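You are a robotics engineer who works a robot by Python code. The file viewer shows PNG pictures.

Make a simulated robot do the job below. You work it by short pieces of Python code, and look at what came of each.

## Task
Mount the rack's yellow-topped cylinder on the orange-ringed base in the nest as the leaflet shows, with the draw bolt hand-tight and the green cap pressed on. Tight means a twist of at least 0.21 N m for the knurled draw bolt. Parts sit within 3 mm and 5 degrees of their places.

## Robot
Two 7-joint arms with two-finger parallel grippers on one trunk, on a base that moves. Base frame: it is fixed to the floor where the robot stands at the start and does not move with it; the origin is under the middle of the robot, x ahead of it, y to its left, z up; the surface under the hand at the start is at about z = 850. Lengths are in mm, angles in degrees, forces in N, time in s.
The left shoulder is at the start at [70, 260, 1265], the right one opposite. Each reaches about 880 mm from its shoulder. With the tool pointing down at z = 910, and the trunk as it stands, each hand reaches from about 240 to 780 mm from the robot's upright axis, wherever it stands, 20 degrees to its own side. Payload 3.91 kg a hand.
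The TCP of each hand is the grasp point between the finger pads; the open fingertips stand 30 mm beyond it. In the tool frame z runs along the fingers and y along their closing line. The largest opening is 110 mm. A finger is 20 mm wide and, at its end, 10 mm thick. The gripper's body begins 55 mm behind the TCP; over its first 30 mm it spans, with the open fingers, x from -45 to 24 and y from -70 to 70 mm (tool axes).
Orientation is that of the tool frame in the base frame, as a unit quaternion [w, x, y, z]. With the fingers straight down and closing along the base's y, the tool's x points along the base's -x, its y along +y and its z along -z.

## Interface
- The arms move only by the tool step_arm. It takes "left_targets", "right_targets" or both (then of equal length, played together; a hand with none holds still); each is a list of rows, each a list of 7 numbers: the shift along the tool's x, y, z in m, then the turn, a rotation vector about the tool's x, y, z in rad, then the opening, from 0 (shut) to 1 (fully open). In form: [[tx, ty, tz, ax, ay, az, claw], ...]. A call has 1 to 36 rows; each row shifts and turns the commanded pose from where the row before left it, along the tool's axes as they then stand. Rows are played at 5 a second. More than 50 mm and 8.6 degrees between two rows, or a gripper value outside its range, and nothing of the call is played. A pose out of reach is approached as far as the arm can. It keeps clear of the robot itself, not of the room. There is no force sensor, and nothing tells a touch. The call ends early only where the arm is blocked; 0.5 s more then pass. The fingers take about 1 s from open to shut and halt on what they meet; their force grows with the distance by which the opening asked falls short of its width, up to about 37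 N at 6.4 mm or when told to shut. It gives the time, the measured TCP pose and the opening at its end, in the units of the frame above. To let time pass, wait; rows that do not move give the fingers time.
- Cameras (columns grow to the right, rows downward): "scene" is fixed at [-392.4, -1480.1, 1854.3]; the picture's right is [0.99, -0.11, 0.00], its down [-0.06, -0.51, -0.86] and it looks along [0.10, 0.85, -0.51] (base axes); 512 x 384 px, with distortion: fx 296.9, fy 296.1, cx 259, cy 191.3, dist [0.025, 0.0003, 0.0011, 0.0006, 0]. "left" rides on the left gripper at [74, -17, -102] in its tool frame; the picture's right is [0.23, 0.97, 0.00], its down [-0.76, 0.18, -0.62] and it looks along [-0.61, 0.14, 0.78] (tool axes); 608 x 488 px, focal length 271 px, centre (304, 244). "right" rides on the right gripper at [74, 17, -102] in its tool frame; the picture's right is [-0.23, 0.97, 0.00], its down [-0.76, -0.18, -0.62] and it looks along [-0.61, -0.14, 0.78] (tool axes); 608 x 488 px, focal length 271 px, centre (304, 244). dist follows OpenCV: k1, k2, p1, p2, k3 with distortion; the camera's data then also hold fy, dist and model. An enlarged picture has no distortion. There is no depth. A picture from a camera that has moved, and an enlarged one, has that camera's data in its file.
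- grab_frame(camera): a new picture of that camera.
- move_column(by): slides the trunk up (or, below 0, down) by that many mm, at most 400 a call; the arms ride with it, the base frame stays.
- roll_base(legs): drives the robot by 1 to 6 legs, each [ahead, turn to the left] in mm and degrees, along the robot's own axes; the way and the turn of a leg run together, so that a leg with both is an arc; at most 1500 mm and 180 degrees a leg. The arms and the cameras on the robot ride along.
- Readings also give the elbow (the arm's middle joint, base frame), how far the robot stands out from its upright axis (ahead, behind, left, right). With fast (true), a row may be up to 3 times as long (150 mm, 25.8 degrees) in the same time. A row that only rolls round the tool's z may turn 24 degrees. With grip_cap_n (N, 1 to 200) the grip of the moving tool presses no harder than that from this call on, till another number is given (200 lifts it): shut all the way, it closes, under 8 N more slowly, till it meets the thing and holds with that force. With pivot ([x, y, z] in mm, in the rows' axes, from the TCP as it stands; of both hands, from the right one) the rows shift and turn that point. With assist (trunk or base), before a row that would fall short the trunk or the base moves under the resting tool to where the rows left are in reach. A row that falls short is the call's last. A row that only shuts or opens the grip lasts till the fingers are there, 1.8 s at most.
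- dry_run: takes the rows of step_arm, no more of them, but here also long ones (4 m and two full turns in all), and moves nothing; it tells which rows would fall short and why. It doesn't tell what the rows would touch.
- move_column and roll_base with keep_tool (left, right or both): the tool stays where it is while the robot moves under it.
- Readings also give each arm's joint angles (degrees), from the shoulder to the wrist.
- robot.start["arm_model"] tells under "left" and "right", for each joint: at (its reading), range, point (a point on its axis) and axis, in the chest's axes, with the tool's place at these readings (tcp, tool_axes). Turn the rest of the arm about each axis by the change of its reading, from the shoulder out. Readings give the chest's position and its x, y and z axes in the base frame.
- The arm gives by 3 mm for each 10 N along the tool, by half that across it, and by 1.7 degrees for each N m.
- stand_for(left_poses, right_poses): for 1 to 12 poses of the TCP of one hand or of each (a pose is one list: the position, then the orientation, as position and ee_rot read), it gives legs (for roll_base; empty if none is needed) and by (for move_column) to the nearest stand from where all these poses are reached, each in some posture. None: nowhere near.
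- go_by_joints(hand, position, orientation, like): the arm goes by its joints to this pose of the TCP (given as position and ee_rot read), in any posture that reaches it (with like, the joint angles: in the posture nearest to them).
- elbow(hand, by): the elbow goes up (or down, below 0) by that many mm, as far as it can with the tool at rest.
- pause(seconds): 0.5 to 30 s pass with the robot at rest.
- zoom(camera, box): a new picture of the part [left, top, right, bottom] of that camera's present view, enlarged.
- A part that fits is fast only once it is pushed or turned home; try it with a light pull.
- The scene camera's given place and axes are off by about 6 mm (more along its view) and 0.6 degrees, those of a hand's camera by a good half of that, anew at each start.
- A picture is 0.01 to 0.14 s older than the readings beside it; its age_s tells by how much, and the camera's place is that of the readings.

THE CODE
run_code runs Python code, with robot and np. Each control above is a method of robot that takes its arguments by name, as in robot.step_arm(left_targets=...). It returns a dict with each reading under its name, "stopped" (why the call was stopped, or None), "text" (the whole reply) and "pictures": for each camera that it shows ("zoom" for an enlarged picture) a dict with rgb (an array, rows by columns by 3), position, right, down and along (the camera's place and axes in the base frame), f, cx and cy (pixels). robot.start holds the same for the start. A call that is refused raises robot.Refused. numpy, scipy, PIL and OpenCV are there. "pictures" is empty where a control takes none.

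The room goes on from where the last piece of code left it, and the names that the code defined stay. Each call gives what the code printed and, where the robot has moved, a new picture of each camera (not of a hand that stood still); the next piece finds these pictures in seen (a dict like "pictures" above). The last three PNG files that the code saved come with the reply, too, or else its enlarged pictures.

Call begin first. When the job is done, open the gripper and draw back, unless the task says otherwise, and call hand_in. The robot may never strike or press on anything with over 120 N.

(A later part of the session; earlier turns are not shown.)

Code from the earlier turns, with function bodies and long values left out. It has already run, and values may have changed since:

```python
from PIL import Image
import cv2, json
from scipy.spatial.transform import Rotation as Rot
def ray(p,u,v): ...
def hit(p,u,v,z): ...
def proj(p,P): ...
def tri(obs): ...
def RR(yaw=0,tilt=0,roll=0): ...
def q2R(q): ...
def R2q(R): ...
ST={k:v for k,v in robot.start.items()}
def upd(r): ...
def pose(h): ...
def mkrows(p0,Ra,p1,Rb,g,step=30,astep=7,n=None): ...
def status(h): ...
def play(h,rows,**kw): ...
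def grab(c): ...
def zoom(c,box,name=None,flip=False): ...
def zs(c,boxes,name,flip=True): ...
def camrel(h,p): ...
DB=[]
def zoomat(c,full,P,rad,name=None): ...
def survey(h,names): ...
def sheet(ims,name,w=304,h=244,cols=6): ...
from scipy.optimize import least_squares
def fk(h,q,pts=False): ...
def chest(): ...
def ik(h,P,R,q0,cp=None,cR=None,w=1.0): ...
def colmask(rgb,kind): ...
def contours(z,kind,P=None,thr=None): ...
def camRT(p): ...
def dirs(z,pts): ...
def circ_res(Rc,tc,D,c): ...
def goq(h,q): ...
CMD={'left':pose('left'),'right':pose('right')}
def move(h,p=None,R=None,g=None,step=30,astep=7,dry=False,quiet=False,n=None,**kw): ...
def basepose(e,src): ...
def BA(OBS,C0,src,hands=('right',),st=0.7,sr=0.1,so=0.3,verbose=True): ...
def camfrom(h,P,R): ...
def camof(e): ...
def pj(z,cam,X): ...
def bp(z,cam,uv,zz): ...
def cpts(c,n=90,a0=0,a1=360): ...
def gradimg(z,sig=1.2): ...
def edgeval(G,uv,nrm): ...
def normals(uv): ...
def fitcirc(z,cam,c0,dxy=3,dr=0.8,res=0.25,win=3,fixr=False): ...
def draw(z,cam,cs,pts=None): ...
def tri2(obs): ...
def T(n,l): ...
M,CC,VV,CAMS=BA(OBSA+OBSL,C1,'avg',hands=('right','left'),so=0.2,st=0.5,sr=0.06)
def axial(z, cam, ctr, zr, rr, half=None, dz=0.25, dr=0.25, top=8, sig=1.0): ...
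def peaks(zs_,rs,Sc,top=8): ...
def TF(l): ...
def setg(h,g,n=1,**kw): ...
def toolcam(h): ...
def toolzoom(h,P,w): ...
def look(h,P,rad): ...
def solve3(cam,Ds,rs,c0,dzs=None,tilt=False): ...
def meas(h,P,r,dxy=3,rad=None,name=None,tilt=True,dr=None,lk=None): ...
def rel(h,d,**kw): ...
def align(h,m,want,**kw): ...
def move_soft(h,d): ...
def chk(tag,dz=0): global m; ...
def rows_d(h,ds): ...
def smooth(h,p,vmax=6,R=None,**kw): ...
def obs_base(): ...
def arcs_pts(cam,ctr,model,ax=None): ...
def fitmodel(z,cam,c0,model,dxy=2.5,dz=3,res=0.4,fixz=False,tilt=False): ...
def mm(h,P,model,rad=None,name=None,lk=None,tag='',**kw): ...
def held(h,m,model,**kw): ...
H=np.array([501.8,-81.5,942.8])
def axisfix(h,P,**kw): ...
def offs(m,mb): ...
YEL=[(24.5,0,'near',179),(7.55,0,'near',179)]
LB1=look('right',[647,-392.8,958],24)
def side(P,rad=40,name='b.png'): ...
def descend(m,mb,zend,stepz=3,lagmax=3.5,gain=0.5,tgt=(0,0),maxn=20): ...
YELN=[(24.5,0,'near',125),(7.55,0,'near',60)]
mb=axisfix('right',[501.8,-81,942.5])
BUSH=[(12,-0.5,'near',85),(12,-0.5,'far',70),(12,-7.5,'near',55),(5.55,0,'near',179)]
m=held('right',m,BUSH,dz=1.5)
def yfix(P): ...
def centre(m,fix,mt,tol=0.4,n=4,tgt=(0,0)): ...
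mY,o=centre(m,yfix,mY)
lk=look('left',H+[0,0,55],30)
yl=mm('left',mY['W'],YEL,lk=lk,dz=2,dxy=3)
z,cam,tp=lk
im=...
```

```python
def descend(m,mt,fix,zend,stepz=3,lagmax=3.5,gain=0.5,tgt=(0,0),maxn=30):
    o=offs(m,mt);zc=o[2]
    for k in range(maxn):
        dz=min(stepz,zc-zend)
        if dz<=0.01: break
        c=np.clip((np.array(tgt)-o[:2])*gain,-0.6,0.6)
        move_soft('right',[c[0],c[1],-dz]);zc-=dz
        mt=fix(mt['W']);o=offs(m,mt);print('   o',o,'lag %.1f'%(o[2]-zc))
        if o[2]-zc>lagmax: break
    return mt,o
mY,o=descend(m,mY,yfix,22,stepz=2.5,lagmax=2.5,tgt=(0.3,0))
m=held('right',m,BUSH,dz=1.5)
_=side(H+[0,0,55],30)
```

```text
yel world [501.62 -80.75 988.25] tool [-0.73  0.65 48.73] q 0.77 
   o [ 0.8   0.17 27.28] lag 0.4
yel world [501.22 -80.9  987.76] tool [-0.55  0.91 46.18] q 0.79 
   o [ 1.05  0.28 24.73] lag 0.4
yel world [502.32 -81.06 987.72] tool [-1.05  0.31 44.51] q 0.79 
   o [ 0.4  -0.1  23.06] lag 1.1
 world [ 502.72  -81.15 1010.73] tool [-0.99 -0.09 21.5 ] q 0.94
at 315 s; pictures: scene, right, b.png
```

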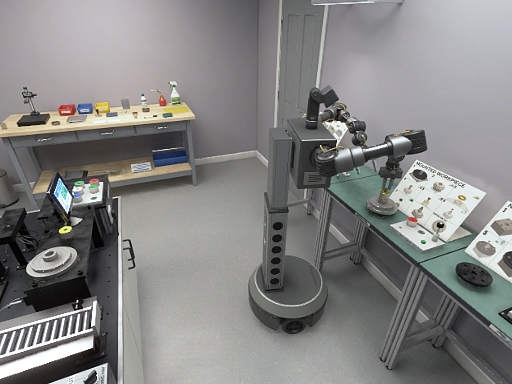

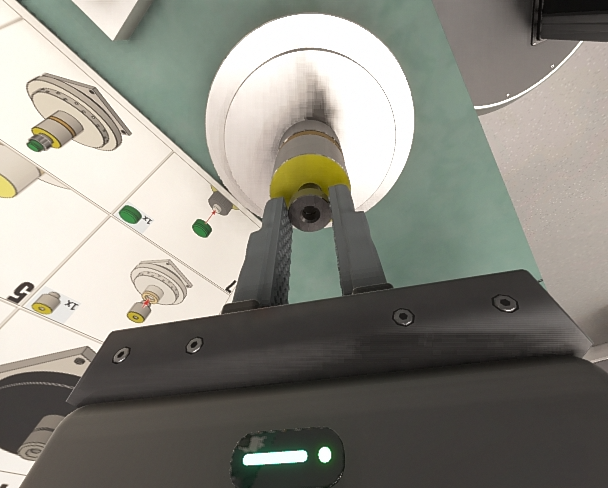

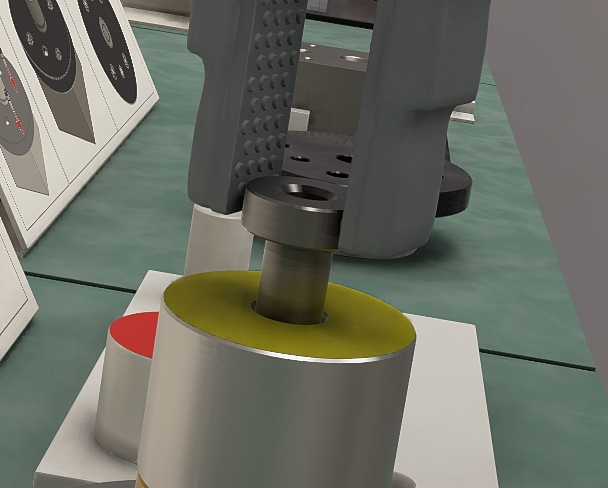

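```python
mY,o=descend(m,mY,yfix,6.5,stepz=3,lagmax=2.5,tgt=(0.15,0))
m=held('right',m,BUSH,dz=1.5);print(offs(m,mY))
_=side(H+[0,0,50],30)
```

```text
yel world [501.79 -80.73 988.64] tool [-0.66 -0.41 40.28] q 0.69 
   o [-0.24  0.42 18.78] lag -1.2
yel world [501.79 -81.58 988.62] tool [-0.79  0.47 37.46] q 0.52 
   o [ 0.59  0.12 15.96] lag -1.1
yel world [501.52 -81.77 989.32] tool [-0.44 -0.25 32.97] q 0.41 
   o [-0.05  0.59 11.48] lag -2.5
yel world [501.64 -82.   987.97] tool [-0.81  0.14 31.22] q 0.49 
   o [0.26 0.17 9.72] lag -1.3
yel world [502.57 -81.72 986.41] tool [-1.14 -0.04 29.12] q 0.43 
   o [ 0.03 -0.14  7.62] lag -0.4
yel world [502.58 -81.5  985.95] tool [-1.2  -0.31 29.19] q 0.43 
   o [-0.26 -0.15  7.7 ] lag 1.2
 world [502.28 -81.75 993.85] tool [-0.89 -0.07 21.3 ] q 0.88 
[-0.3  -0.25  7.9 ]
at 325 s; pictures: scene, right, b.png
```

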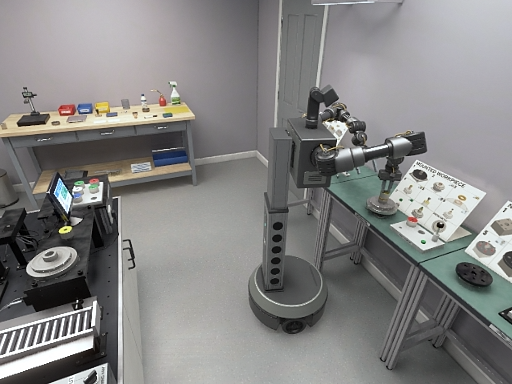

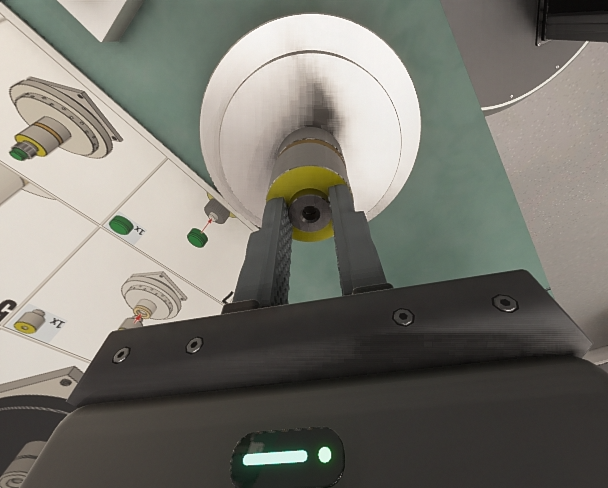

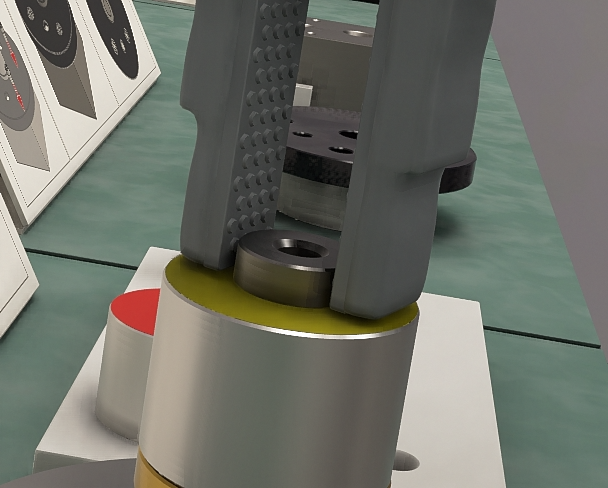

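```python
move_soft('right',[0,0,1.5])
setg('right',0.36,3);rel('right',[0,0,45],step=8)
mU=mm('right',[501.5,-81,995],BUSH,dz=2,name='c.png');mY=mm('right',mY['W'],YELN,lk=None);print(offs(mU,mY))
BT=np.array([647,-392.8,968.2])
move('right',[BT[0],BT[1],1045],RR(80),g=0.5)
move('right',[BT[0],BT[1],1015],step=10)
LB2=look('right',BT+[0,0,-20],35)
Image.fromarray(LB2[0]['rgb']).save('a.png');Image.fromarray(LB1[0]['rgb']).save('b.png')
```

```text
right p [ 501.3  -81.5 1062.8] yaw 79.7 z [0.008, -0.004, -1.0] gap 39.9 j [111.3, 10.4, -110.5, 101.6, -69.9, 16.8, 100.6] t 328.0 stop None
   err [-0.15  1.82  1.83] [-0.2  -0.47 -0.3 ]
 world [501.11 -81.47 994.93] tool [-1.1   0.67 66.6 ] q 0.99 
 world [501.34 -81.51 987.93] tool [-1.03  0.4  73.5 ] q 0.59 
[-0.3   0.14  6.9 ]
right p [ 644.4 -392.7 1046.9] yaw 79.9 z [0.006, -0.0, -1.0] gap 55.0 j [109.8, 27.8, -132.9, 61.3, -68.0, 30.8, 43.1] t 331.9 stop None
   err [-2.6  0.1  1.9] [-0.03 -0.32 -0.14]
right p [ 647.6 -392.6 1015.7] yaw 79.8 z [0.005, -0.003, -1.0] gap 55.0 j [105.3, 28.3, -129.5, 59.3, -68.1, 27.4, 42.0] t 333.1 stop None
   err [0.6 0.2 0.7] [-0.19 -0.31 -0.23]
at 334 s; pictures: scene, right, c.png, a.png, b.png
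```

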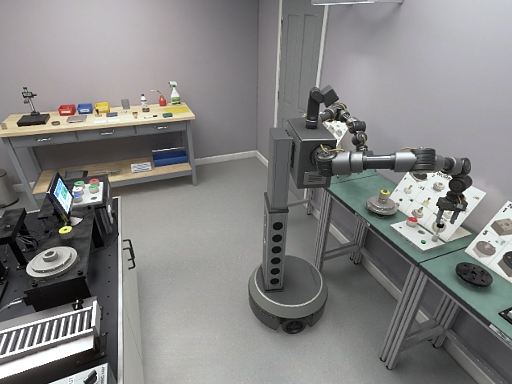

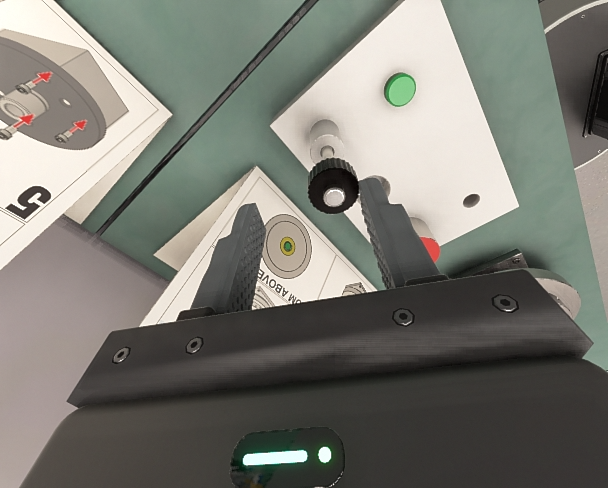

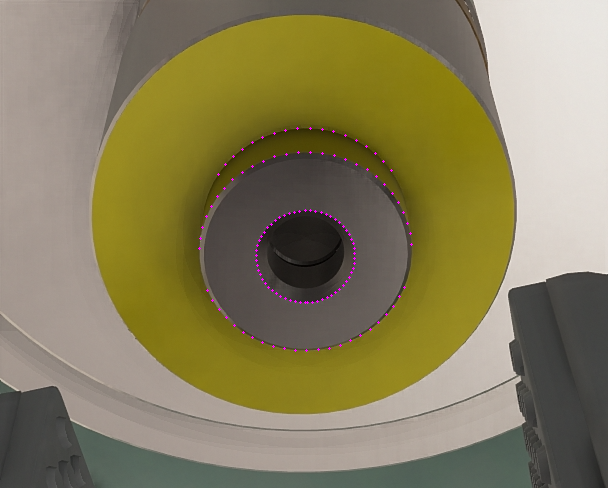

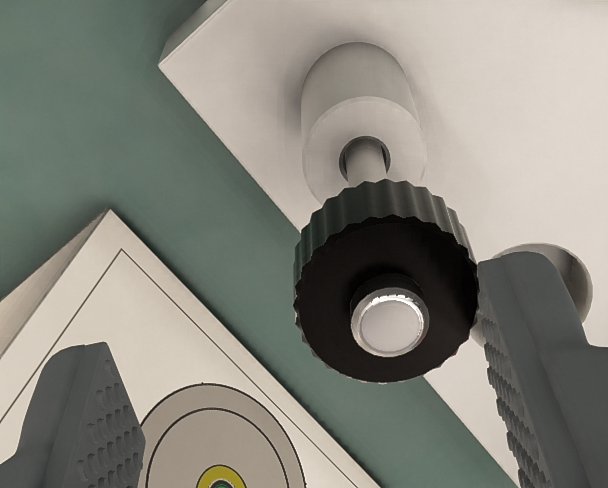

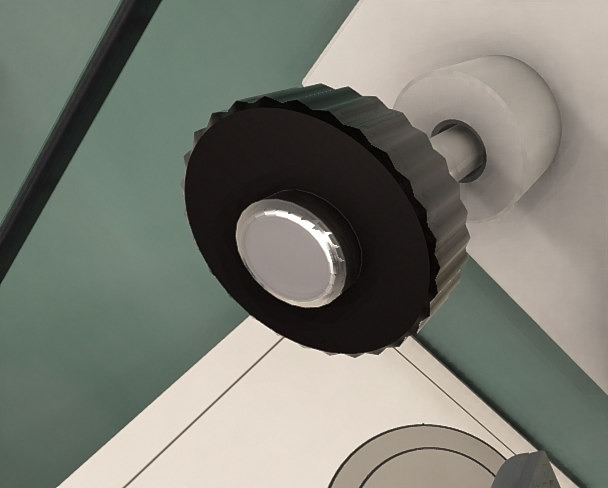

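```python
obs=[(LB2[0],LB2[1],(388,327)),(LB1[0],LB1[1],(284,258)),(DB[1]['z']['bolt'],CAMS[1],(310,250)),(DB[2]['z']['bolt'],CAMS[2],(310,247))]
print(tri2(obs),tri2(obs[:2]),tri2(obs[2:]))
print('holder',tri2([(LB2[0],LB2[1],(365,161)),(LB1[0],LB1[1],(457,151)),(DB[2]['z']['bolt'],CAMS[2],(485,47))]))
P,_=tri2(obs[:2])
for zz,cam in ((LB2[0],LB2[1]),(LB1[0],LB1[1])):
    zs_,rs,Sc=axial(zz,cam,P,(P[2]-30,P[2]+3),(3,20),dz=0.2,dr=0.1);print([(round(a-P[2],2),b,c) for a,b,c in peaks(zs_,rs,Sc,8)])
```

```text
(array([ 632.38, -392.2 ,  986.97]), array([0.51, 0.48, 0.52, 0.14])) (array([ 632.32, -392.45,  987.73]), array([0.37, 0.37])) (array([ 627.1 , -391.82,  993.09]), array([0.27, 0.27]))
holder (array([ 631.91, -392.33,  918.77]), array([0.4 , 0.38, 0.35]))
[(np.float64(0.8), 5.3, 6.98), (np.float64(-0.4), 5.9, 6.04), (np.float64(-6.4), 14.4, 5.03), (np.float64(-19.2), 14.7, 3.53), (np.float64(-3.6), 3.2, 3.27), (np.float64(-23.0), 13.4, 3.02), (np.float64(-29.4), 11.0, 3.02), (np.float64(-6.4), 3.0, 2.98)]
[(np.float64(-2.2), 6.0, 7.47), (np.float64(-8.2), 14.6, 5.42), (np.float64(-0.8), 5.3, 5.39), (np.float64(-7.2), 14.0, 5.21), (np.float64(2.8), 6.6, 3.2), (np.float64(-6.2), 3.0, 3.01), (np.float64(-7.6), 3.0, 2.79), (np.float64(-21.4), 14.8, 2.78)]
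at 334 s; pictures: none, as the robot has not moved
```

```python
BT=np.array([632.3,-392.3,987.3])
rel('right',[0,0,8]);move('right',[BT[0],BT[1],1023],step=8)
lk=look('right',BT+[0,0,-10],18);z,cam,tp=lk
P,_=tri2([(LB2[0],LB2[1],(388,327)),(LB1[0],LB1[1],(284,258))])
Image.fromarray(draw(z,cam,[np.r_[BT,4.7],np.r_[BT-[0,0,7],14.3],np.r_[BT-[0,0,20],15]])).resize((1216,976),Image.LANCZOS).save('a.png')
```

```text
right p [ 647.5 -393.3 1024. ] yaw 80.0 z [0.007, 0.001, -1.0] gap 55.0 j [106.0, 28.2, -129.5, 59.3, -68.7, 27.8, 41.7] t 334.2 stop None
   err [ 0.5 -0.5  1. ] [ 0.05 -0.41  0.02]
right p [ 631.4 -391.1 1025.3] yaw 80.0 z [0.008, -0.001, -1.0] gap 55.0 j [107.1, 31.1, -127.6, 65.7, -69.2, 24.5, 44.5] t 334.9 stop None
   err [-0.9  1.2  2.3] [-0.04 -0.48  0.02]
at 335 s; pictures: scene, right, a.png
```

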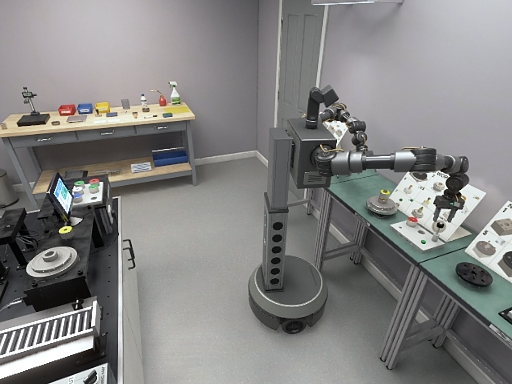

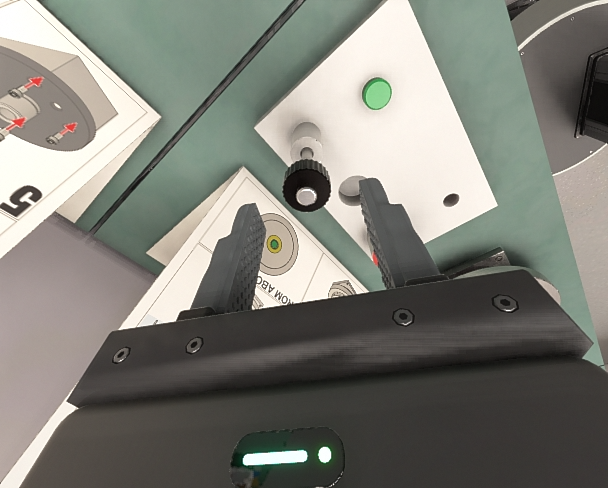

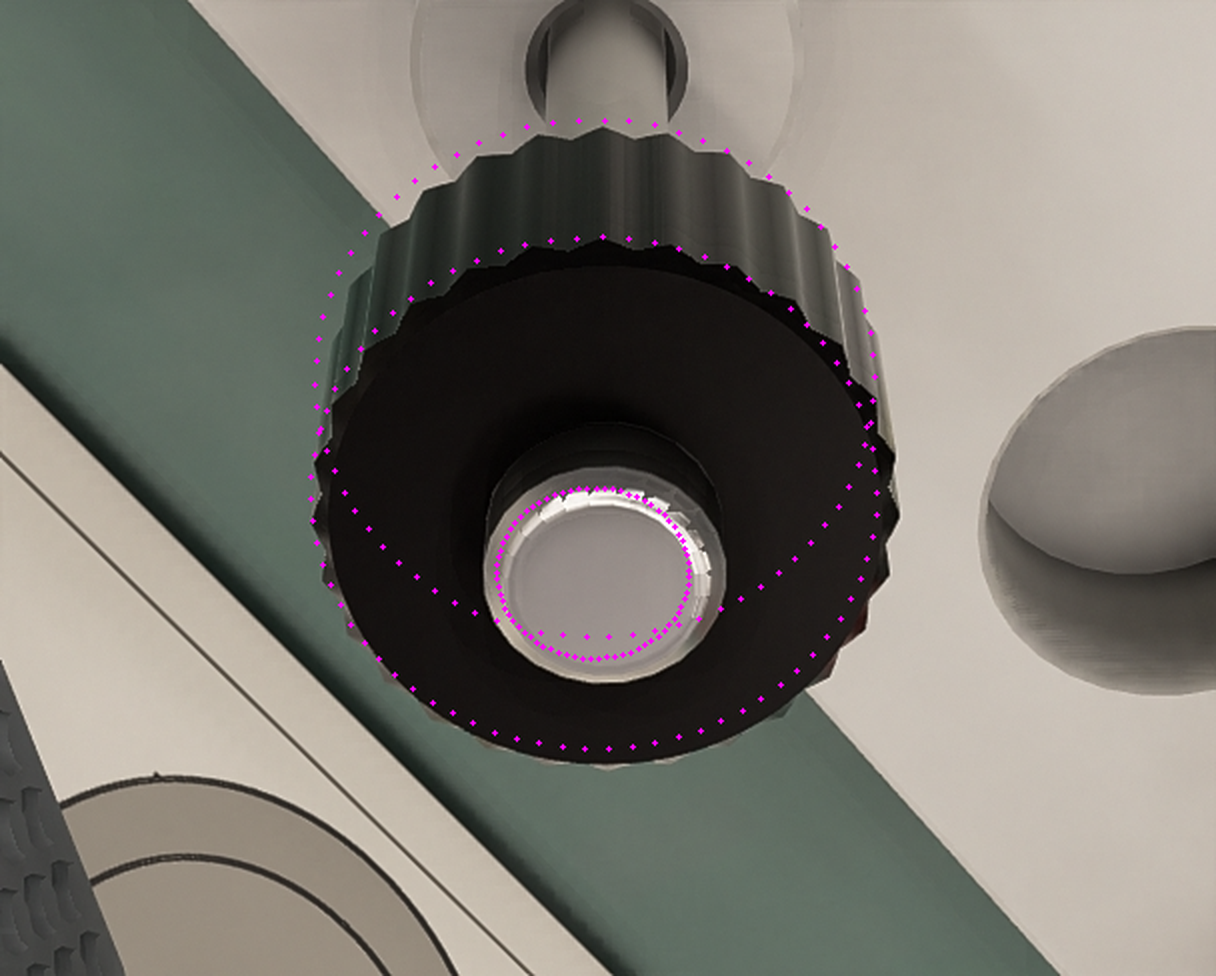

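```python
BOLT=[(5.95,-1.2,'near',95),(5.65,-0.35,'far',60),(14.2,-6.8,'far',60),(14.55,-7.3,'near',80),(14.55,-19.6,'near',60)]
m=mm('right',BT,BOLT,lk=lk,dz=1.5,name='a.png')
zs_,rs,Sc=axial(z,cam,m['W'],(m['W'][2]-24,m['W'][2]+2),(4,16),half=70,dz=0.2,dr=0.1);print([(round(a-m['W'][2],2),b,c) for a,b,c in peaks(zs_,rs,Sc,8)])
for L in (LB1,LB2): mm('right',BT,BOLT,lk=L,dz=1.5)
align('right',m,[0,0,18],step=6)
m=mm('right',m['W'],BOLT,dz=1.5,name='b.png')
```

```text
world [ 631.8  -392.06  988.66] tool [ 1.7  -1.26 36.21] q 0.64 
[(np.float64(-1.4), 4.7, 6.71), (np.float64(-0.2), 4.4, 6.31), (np.float64(-1.0), 6.0, 6.24), (np.float64(1.8), 5.4, 5.72), (np.float64(1.8), 6.3, 5.04), (np.float64(-21.0), 14.5, 4.83), (np.float64(-4.6), 4.3, 3.84), (np.float64(-6.4), 14.8, 3.53)]
 world [ 632.1  -392.46  987.18] tool [ 65.03 -36.05 -21.07] q 0.66 
 world [ 632.08 -392.47  988.55] tool [ 2.61 14.42 27.01] q 0.74 
shift [  1.07  -1.9  -18.2 ]
right p [ 632.5 -391.3 1006.4] yaw 80.0 z [0.007, 0.001, -1.0] gap 55.0 j [105.0, 31.1, -127.4, 64.9, -67.8, 23.6, 44.4] t 336.5 stop None
   err [-0.87  2.9   1.6 ] [ 0.05 -0.41  0.02]
 world [ 631.94 -391.65  989.25] tool [ 0.49  0.61 17.57] q 0.62
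at 337 s; pictures: scene, right, a.png, b.png
```

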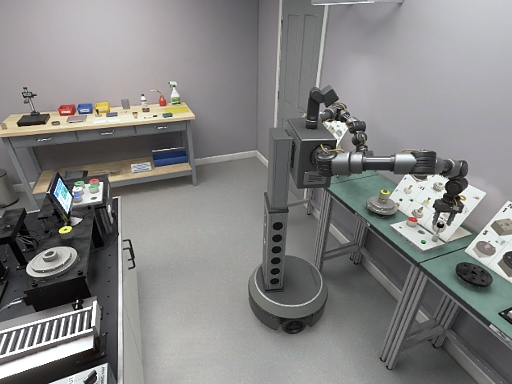

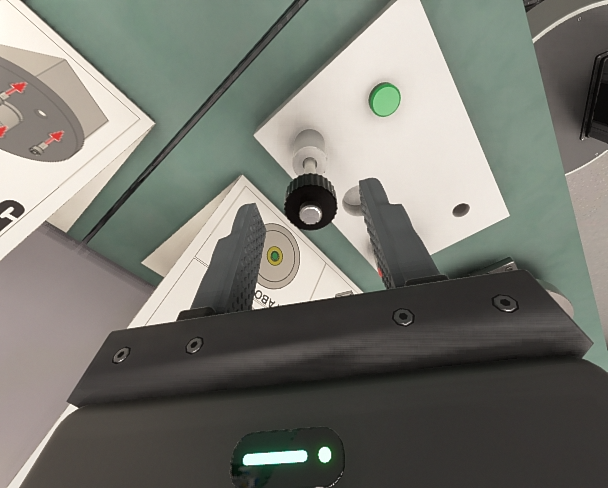

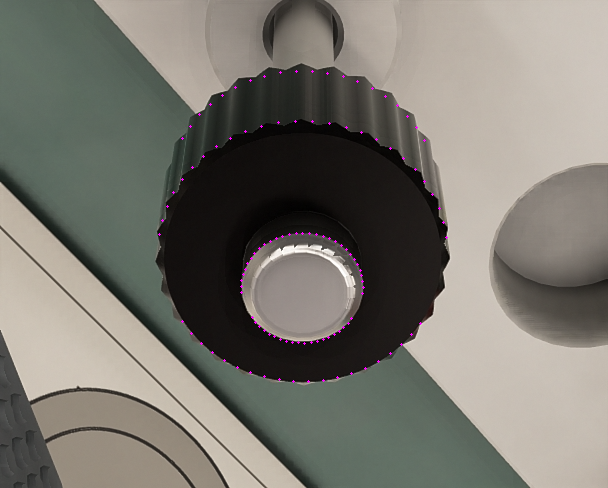

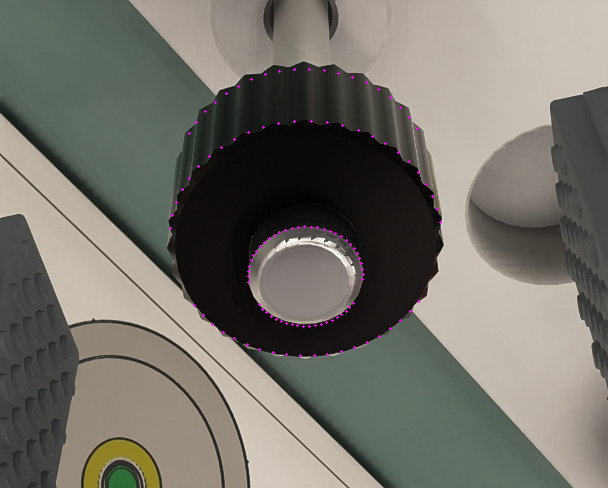

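```python
BOLT=[(5.95,-1.1,'near',95),(5.65,-0.35,'far',60),(14.2,-6.8,'far',60),(14.6,-7.0,'near',80),(14.55,-20.8,'near',60)]
for it in range(3):
    align('right',m,[0,0,6.5],step=4,quiet=True)
    m=mm('right',m['W'],BOLT,dz=1.5)
    if abs(m['T'][0])<0.5 and abs(m['T'][1])<0.6 and abs(m['T'][2]-6.5)<1: break
setg('right',0.32);setg('right',0.0,3,grip_cap_n=25);status('right')
m=mm('right',m['W'],BOLT,dz=1.5)
move_soft('right',[0,0,9]);m=held('right',m,BOLT,dz=1.5)
rel('right',[0,0,50],step=3);m=held('right',m,BOLT,name='a.png',dz=1.5)
_=side(m['W']+[0,0,-70],70)
```

```text
shift [ -0.61  -0.38 -11.07]
 world [ 632.06 -392.26  987.72] tool [-0.55  0.03  6.59] q 0.64 
shift [ 0.07  0.54 -0.09]
 world [ 632.04 -392.15  987.53] tool [-0.76  0.25  6.63] q 0.66 
shift [-0.11  0.8  -0.13]
 world [ 631.95 -392.77  987.45] tool [ 0.17 -0.61  6.38] q 0.76 
right p [ 633.5 -392.7  994.4] yaw 80.0 z [0.007, 0.001, -1.0] gap 29.0 j [103.7, 31.3, -127.1, 64.8, -67.0, 22.7, 44.6] t 342.2 stop None
 world [ 632.17 -393.11  987.77] tool [-0.02  0.04  6.51] q 0.67 
 world [ 631.13 -392.4   996.27] tool [-0.12  0.03  6.66] q 0.70 
right p [ 632.2 -392.6 1052.6] yaw 79.9 z [0.007, -0.002, -1.0] gap 29.0 j [109.4, 31.0, -126.7, 64.6, -72.6, 25.9, 42.5] t 348.9 stop None
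   err [-0.52  0.63  0.1 ] [-0.12 -0.4  -0.07]
 world [ 631.89 -393.97 1046.24] tool [0.04 0.05 6.37] q 0.72
at 350 s; pictures: scene, right, a.png, b.png
```

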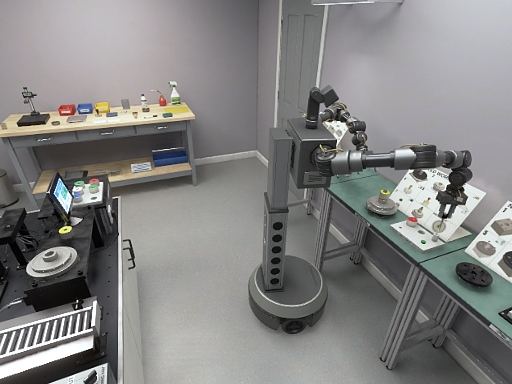

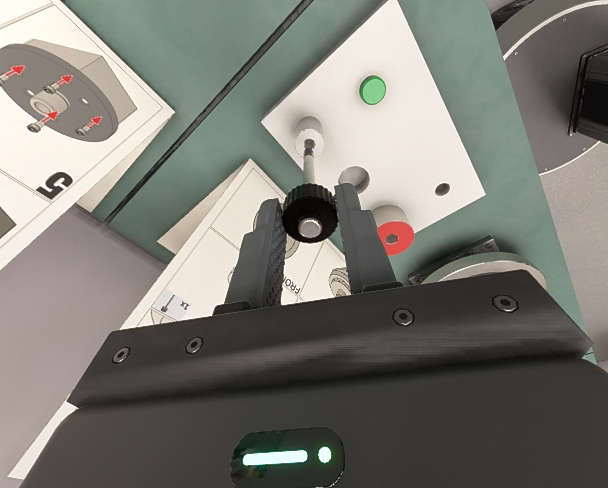

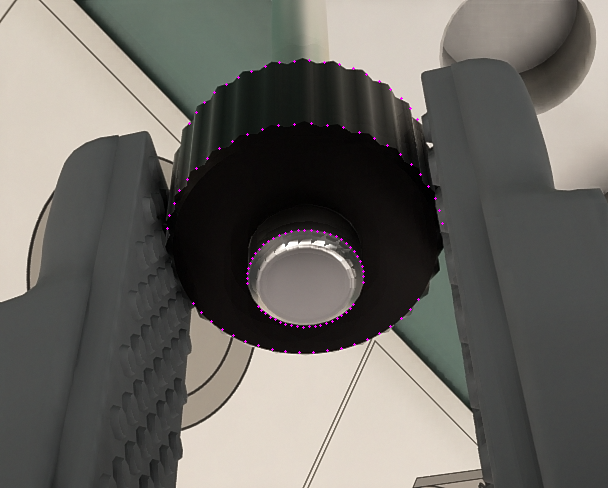

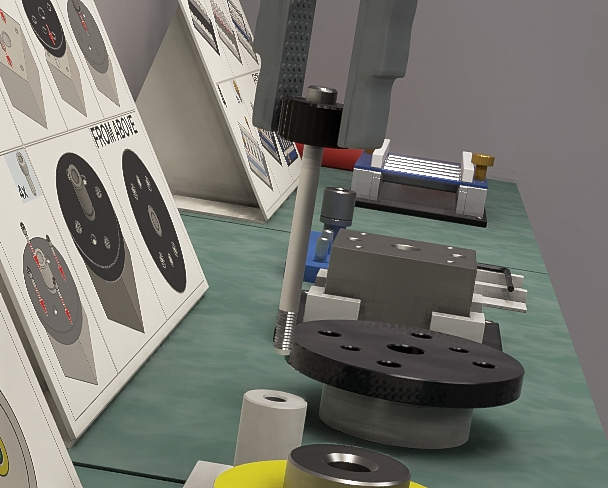

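```python
rel('right',[0,0,15],step=5)
smooth('right',[540,-270,1140],vmax=18)
smooth('right',[501,-83,1140],vmax=18)
m=held('right',m,BOLT,dz=1.5);status('right')
mU=mm('right',[501.3,-81,995],BUSH,dz=1.5,rad=32,name='a.png')
mY=mm('right',[501.3,-81,987.7],[(24.5,0,'near',150)],dz=1.5,lk=mU['lk'])
print(offs(m,mU),offs(m,mY))
lkS=side([501.5,-81,1020],45)
```

```text
right p [ 632.1 -392.5 1067.2] yaw 79.9 z [0.006, -0.0, -1.0] gap 29.0 j [110.9, 30.8, -126.6, 64.6, -74.1, 26.7, 42.0] t 351.4 stop None
   err [-0.62  0.73 -0.3 ] [-0.03 -0.32 -0.14]
 world [ 500.67  -82.66 1131.21] tool [0.18 0.08 6.07] q 0.77 
right p [ 501.   -82.5 1137.6] yaw 79.9 z [0.007, -0.002, -1.0] gap 29.0 j [120.9, 10.5, -109.8, 100.6, -70.9, 27.0, 99.5] t 358.7 stop None
 world [501.96 -81.53 994.05] tool [ -1.34  -0.07 143.23] q 0.79 
 world [502.17 -81.78 988.02] tool [ -1.14  -0.29 149.27] q 0.90 
[ -1.29  -1.13 137.16] [ -1.5   -0.88 143.2 ]
at 360 s; pictures: scene, right, a.png, b.png
```

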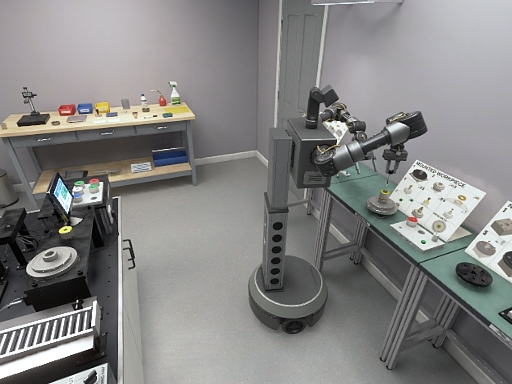

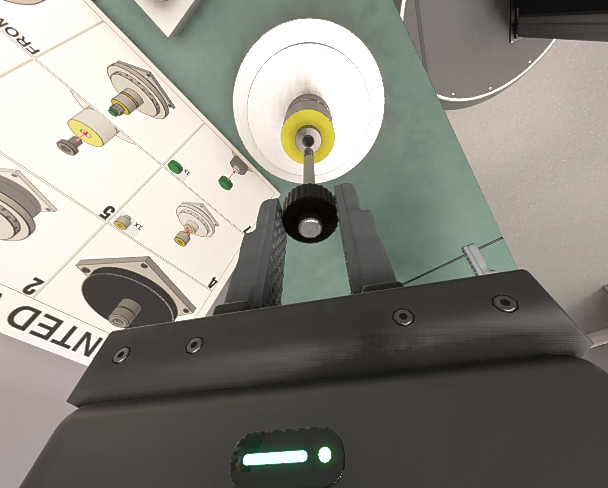

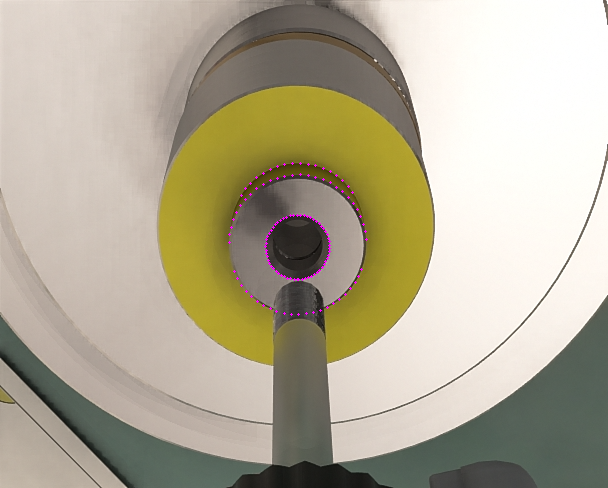

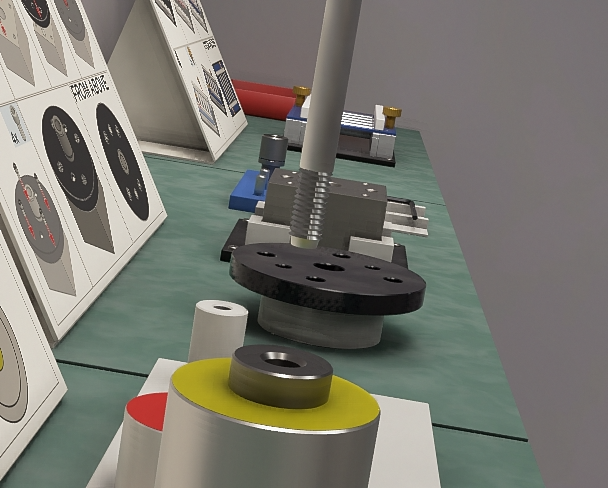

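```python
yl=mm('left',mY['W'],[(24.5,0,'near',150)],lk=lkS,dz=2,dxy=3,fixz=True)
zl,caml,_=lkS;caml=(caml[0],caml[1]+(mY['W']-yl['W']))
zr,camr,tpr=mU['lk']
fl=lambda u,v:(608-u,488-v)
def near(cam,P,r):
    d=cam[1][:2]-P[:2];return P+np.r_[r*d/np.linalg.norm(d),0]
for nm,ul,ur,r in [('thread top',fl(316,172),(299.5,319),4.0),('tip',fl(304,247),(298,281),3.2)]:
    s=least_squares(lambda P:np.r_[pj(zl,caml,near(caml,P,r))[0]-ul,pj(zr,camr,near(camr,P,r))[0]-ur],[501,-81,1030])
    print(nm,s.x,s.fun,'tool',tpr[1].T@(s.x-tpr[0]),'rel bush',s.x-mY['W'])
print(m['W'],m['T'])
Image.fromarray(np.hstack([cv2.resize(zr['rgb'][230:350,240:360],(720,720),interpolation=cv2.INTER_CUBIC),cv2.resize(zl['rgb'][::-1,::-1][150:270,250:370].copy(),(720,720),interpolation=cv2.INTER_CUBIC)])).save('a.png')
```

```text
world [500.51 -75.01 988.02] tool [-78.75  19.88 164.72] q 0.62 
thread top [ 501.48  -82.17 1040.4 ] [-0.16 -0.07 -0.09  0.07] tool [-0.57 -0.02 96.89] rel bush [-0.69 -0.39 52.38]
tip [ 501.56  -82.54 1023.05] [-0.32 -0.12 -0.19  0.14] tool [ -0.24  -0.05 114.24] rel bush [-0.62 -0.76 35.04]
[ 500.67  -82.66 1131.21] [0.18 0.08 6.07]
at 360 s; pictures: a.png
```

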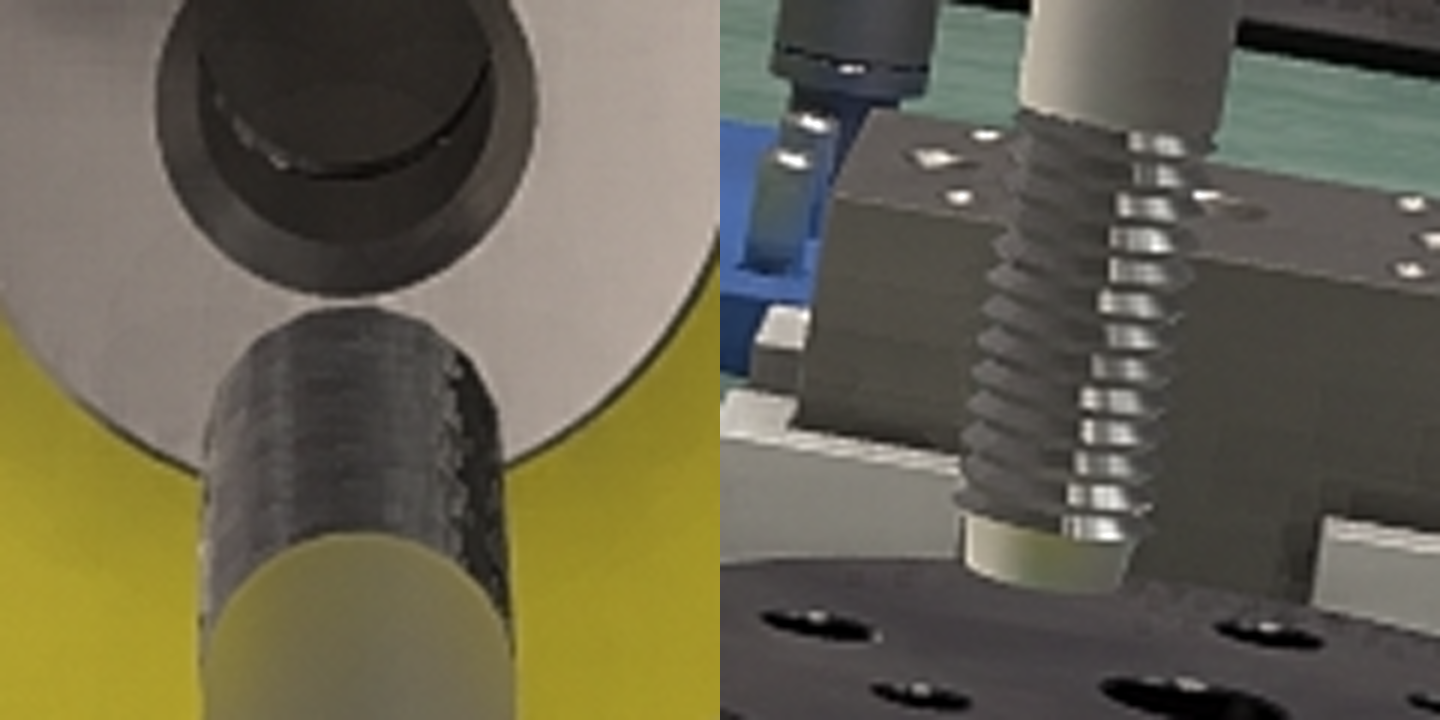

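```python
CMD['right']=(CMD['right'][0],Rot.from_rotvec(np.radians([-0.07,-0.33,-0.1])).as_matrix()@CMD['right'][1])
move('right',R=RR(80))
tip={'T':np.array([-0.6,-0.03,114.3])}
YELO=[(24.5,0,'near',140)]
def ufix(P):
    lk=look('right',np.array(P)+[0,0,-4],30)
    a=mm('right',P,[(24.5,-7.3,'near',140),(5.55,0,'near',110),(12,-0.5,'near',100)],lk=lk,tag='bush',dz=1.5);return a
mU=ufix([501.8,-81.5,995]);o=offs(tip,mU);print(o)
rel('right',[-o[0],-o[1],-(o[2]-3)],step=5)
mU,o=centre(tip,ufix,mU,tol=0.45)
Image.fromarray(mU['im']).save('a.png')
_=side([501.5,-81,1000],30)
```

```text
right p [ 499.7  -81.5 1139.5] yaw 80.0 z [-0.003, 0.0, -1.0] gap 29.0 j [120.9, 10.5, -109.8, 100.3, -71.0, 27.6, 99.2] t 360.2 stop None
   err [-1.3  1.5 -0.5] [0.01 0.16 0.02]
bush world [501.1  -80.32 995.45] tool [ -1.21  -1.9  143.15] q 0.70 
[-1.85 -0.28 28.86]
right p [ 503.1  -83.4 1114.3] yaw 80.0 z [-0.004, -0.001, -1.0] gap 29.0 j [118.0, 10.3, -110.6, 100.4, -70.0, 24.5, 99.5] t 362.3 stop None
   err [ 0.25 -0.68  0.16] [-0.06  0.25  0.02]
bush world [501.32 -81.95 995.99] tool [ -0.59   0.87 118.05] q 0.70 
   o [ 0.9  -0.14  3.75]
bush world [500.42 -81.23 995.4 ] tool [ -0.58   0.26 118.53] q 0.69 
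   o [ 0.3  -0.03  4.23]
at 364 s; pictures: scene, right, a.png, b.png
```

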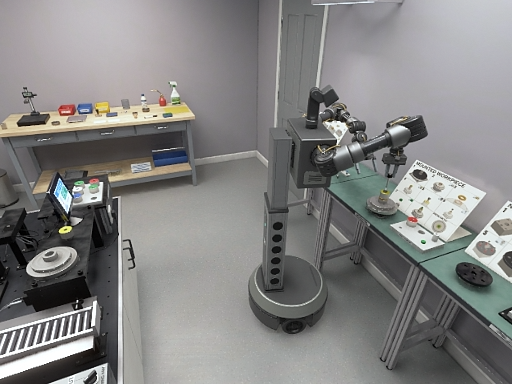

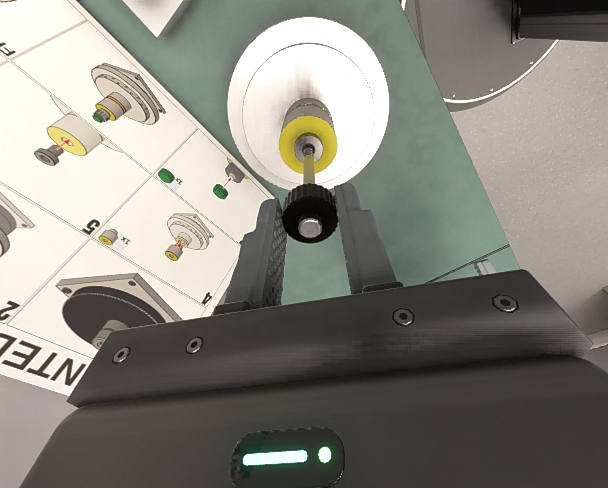

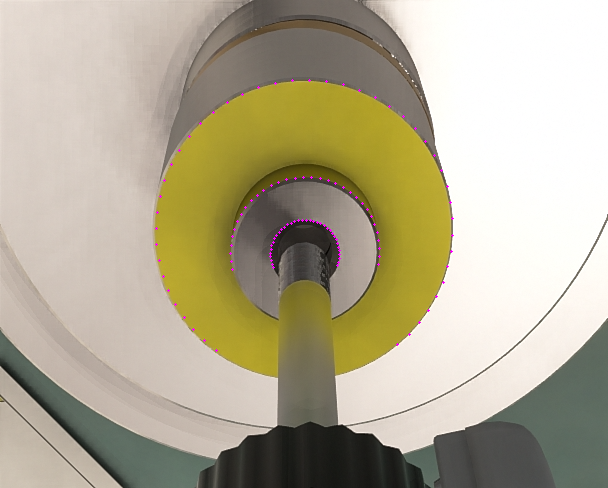

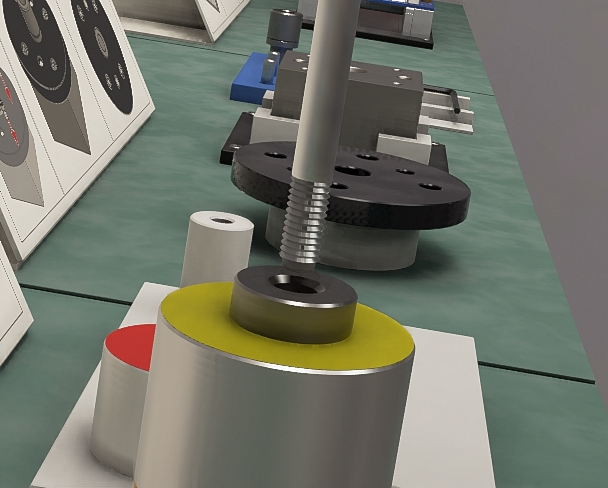

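```python
mU,o=descend(tip,mU,ufix,-12,stepz=3,lagmax=2.5)
m=held('right',m,BOLT,dz=1.5)
mb=axisfix('right',[501.5,-81,942.8]);print(offs(tip,mb),offs(tip,mU))
_=side([501.5,-81,1000],30)
```

```text
bush world [501.   -81.36 995.33] tool [ -0.19  -1.05 115.67] q 0.71 
   o [-0.93  0.58  1.37] lag 0.1
bush world [501.88 -81.6  995.91] tool [ -0.74   0.49 111.84] q 0.75 
   o [ 0.48 -0.23 -2.47] lag -0.7
bush world [501.3 -81.5 995.4] tool [ -0.63  -0.41 108.53] q 0.73 
   o [-0.4   0.04 -5.77] lag -1.0
bush world [500.77 -81.64 995.22] tool [ -0.36   0.27 106.17] q 0.72 
   o [ 0.32  0.19 -8.13] lag -0.4
bush world [502.02 -81.65 996.2 ] tool [  0.02   0.24 102.93] q 0.77 
   o [  0.34   0.57 -11.37] lag -0.6
bush world [501.53 -82.1  995.64] tool [ -0.88  -0.08 102.13] q 0.70 
   o [ -0.14  -0.27 -12.17] lag -0.2
 world [ 501.53  -83.1  1091.77] tool [0.23 0.11 5.99] q 0.69 
base world [501.32 -81.15 941.94] tool [ -1.76   0.15 155.83] q 0.99 
[ 0.12 -1.17 41.53] [ -0.14  -0.27 -12.17]
at 374 s; pictures: scene, right, b.png
```

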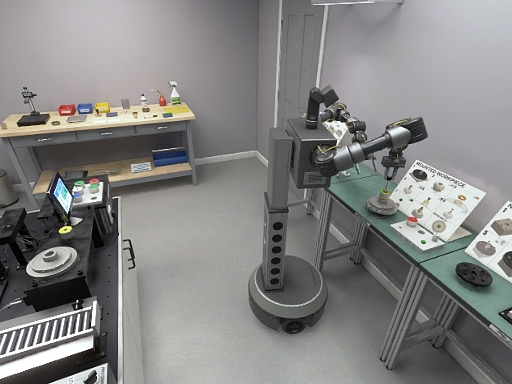

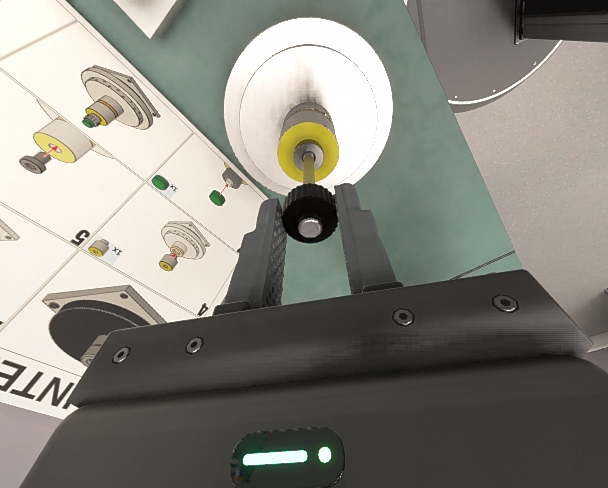

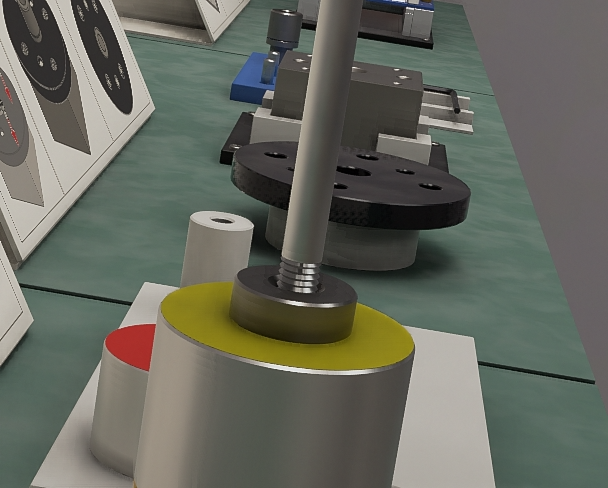

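```python
move('right',CMD['right'][0]+[0,0.7,0],Rot.from_euler('x',-0.3,degrees=True).as_matrix()@CMD['right'][1])
def ufix2(P):
    lk=look('right',np.array(P)+[0,0,-4],30)
    return mm('right',P,[(24.5,-7.3,'near',100),(12,-0.5,'near',80)],lk=lk,tag='bush',dz=1.5)
def feed(mU,zend,stepz=6,lagmax=2.5):
    def off(mU):
        s=np.clip((mU['T'][2]-m['T'][2])/(tip['T'][2]-m['T'][2]),0,1)
        o=offs({'T':m['T']*(1-s)+tip['T']*s},mU);o[2]=mU['T'][2]-tip['T'][2];return o
    mU=ufix2(mU['W']);o=off(mU);zc=o[2]
    while zc-zend>0.01:
        dz=min(stepz,zc-zend);c=np.clip(-o[:2]*0.5,-0.5,0.5)
        move_soft('right',[c[0],c[1],-dz]);zc-=dz
        mU=ufix2(mU['W']);o=off(mU);print('   o',o,'lag %.1f'%(o[2]-zc),ST['right_position'][2])
        if o[2]-zc>lagmax: break
    return mU,o
mU,o=feed(mU,-66)
m=held('right',m,BOLT,dz=1.5)
_=side([501.5,-81,1010],35)
```

```text
right p [ 502.2  -83.1 1097.5] yaw 80.0 z [-0.003, 0.0, -1.0] gap 29.0 j [117.1, 10.2, -112.0, 101.2, -68.3, 23.1, 100.4] t 374.3 stop None
   err [ 0.12 -0.63 -0.41] [0.31 0.16 0.02]
bush world [501.97 -81.6  994.1 ] tool [ -1.4   -0.39 103.66] q 0.68 
bush world [501.41 -81.55 997.37] tool [ 0.5  -0.4  94.83] q 0.64 
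   o [ -0.22   1.   -19.47] lag -2.8 1092.8
bush world [501.49 -82.55 995.24] tool [-0.97 -0.03 89.35] q 0.66 
   o [ -0.13  -0.55 -24.95] lag -2.3 1084.9
bush world [501.62 -80.92 994.89] tool [-0.59 -0.11 83.68] q 0.69 
   o [ -0.16  -0.2  -30.62] lag -2.0 1078.1
bush world [500.93 -81.7  994.3 ] tool [-0.37 -0.23 78.28] q 0.63 
   o [ -0.25   0.   -36.02] lag -1.4 1072.8
bush world [501.5  -81.27 994.79] tool [ 0.2   0.19 71.15] q 0.86 
   o [  0.25   0.43 -43.15] lag -2.5 1066.1
bush world [500.74 -82.02 996.46] tool [ 0.52 -0.13 63.93] q 0.80 
   o [ -0.04   0.75 -50.37] lag -3.7 1060.2
bush world [501.62 -82.49 996.85] tool [-0.27 -0.06 59.18] q 0.86 
   o [ -0.12  -0.07 -55.12] lag -2.5 1055.5
bush world [501.65 -81.46 995.23] tool [-0.83  0.1  53.12] q 0.69 
   o [ -0.08  -0.7  -61.18] lag -2.5 1048.8
bush world [501.91 -80.58 994.81] tool [-0.74 -0.41 48.37] q 0.61 
   o [ -0.57  -0.55 -65.93] lag -1.3 1042.4
bush world [500.7  -82.3  996.47] tool [ 0.71  0.49 45.2 ] q 0.58 
   o [  0.56   0.7  -69.1 ] lag -3.1 1041.3
 world [ 501.24  -81.98 1035.94] tool [0.34 0.13 5.83] q 0.62
at 394 s; pictures: scene, right, b.png
```

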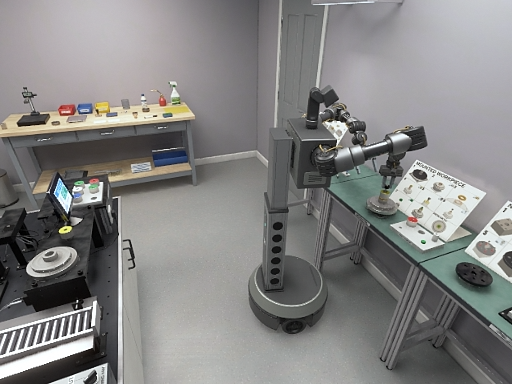

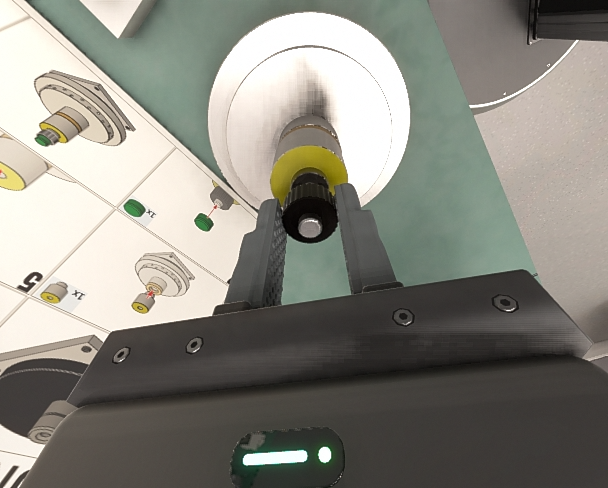

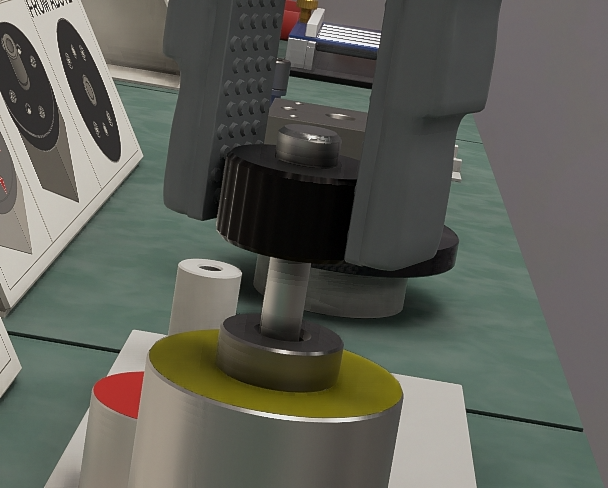

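```python
def bfix(P): return axisfix('right',P,dz=1.5)
mb=bfix([501.5,-81,942.8]);print(offs(m,mb))
mb,o=descend(m,mb,bfix,73,stepz=2,lagmax=2.2,gain=0.4,tgt=(0,-0.2))
m=held('right',m,BOLT,dz=1.5)
_=side([501.5,-81,1005],30)
```

```text
base world [500.62 -81.46 942.12] tool [-0.14  0.55 99.65] q 1.00 
[ 0.63 -0.52 93.81]
base world [501.58 -80.75 942.37] tool [-0.86  0.12 97.55] q 0.99 
   o [ 0.07 -1.16 91.72] lag -0.1
base world [501.51 -80.45 942.42] tool [-0.68  0.36 95.98] q 0.98 
   o [ 0.35 -1.06 90.15] lag 0.3
base world [500.76 -81.47 943.75] tool [ 0.01 -0.14 93.02] q 0.99 
   o [-0.08 -0.25 87.19] lag -0.6
base world [500.78 -81.04 942.24] tool [ 0.11  0.16 91.46] q 0.99 
   o [ 0.3  -0.26 85.62] lag -0.2
base world [500.84 -80.54 942.61] tool [-0.75 -0.36 89.21] q 0.95 
   o [-0.36 -1.04 83.38] lag -0.4
base world [501.14 -80.79 942.77] tool [-1.49  0.26 86.99] q 0.99 
   o [ 0.13 -1.58 81.17] lag -0.6
base world [501.12 -80.72 942.72] tool [-1.52  0.32 87.04] q 0.95 
   o [ 0.16 -1.59 81.21] lag 1.4
base world [500.53 -80.89 942.37] tool [-1.53  0.38 86.9 ] q 0.99 
   o [ 0.23 -1.58 81.08] lag 3.3
 world [ 501.1   -82.24 1023.43] tool [0.6  0.08 6.5 ] q 0.71
at 405 s; pictures: scene, right, b.png
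```

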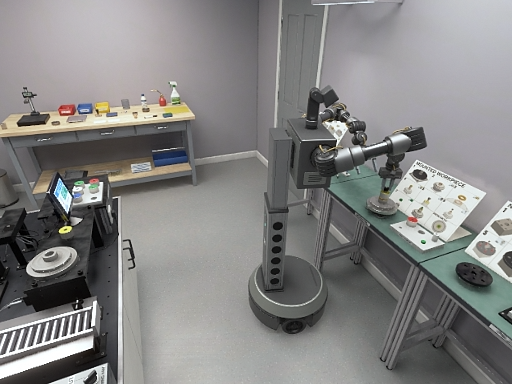

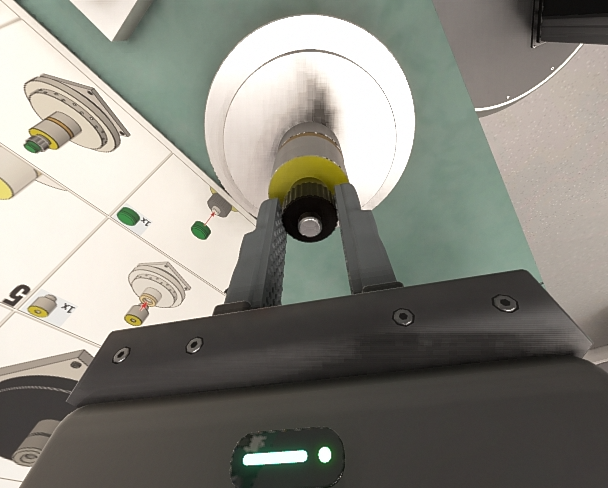

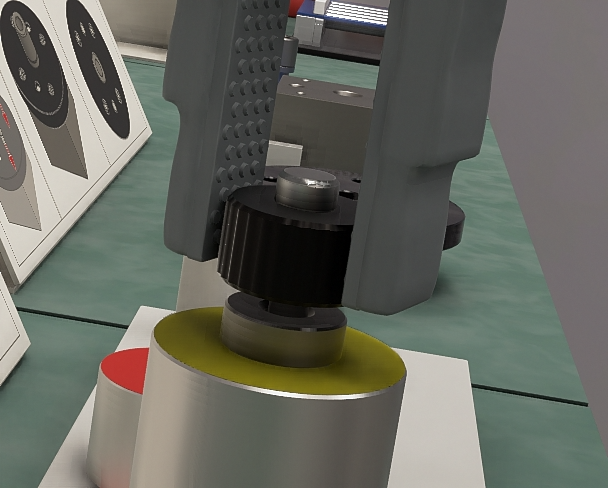

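```python
move_soft('right',[0,0.8,2.8])
setg('right',0.38,3)
m=held('right',m,BOLT,dz=1.5,name='a.png');mb=bfix(mb['W']);print(offs(m,mb))
_=side([501.5,-81,1005],30)
```

```text
world [ 502.02  -82.46 1023.55] tool [ 4.13 -0.82  5.67] q 0.73 
base world [502.05 -80.6  942.97] tool [ 1.79 -0.56 86.19] q 0.96 
[-0.03 -1.81 80.53]
at 409 s; pictures: scene, right, a.png, b.png
```

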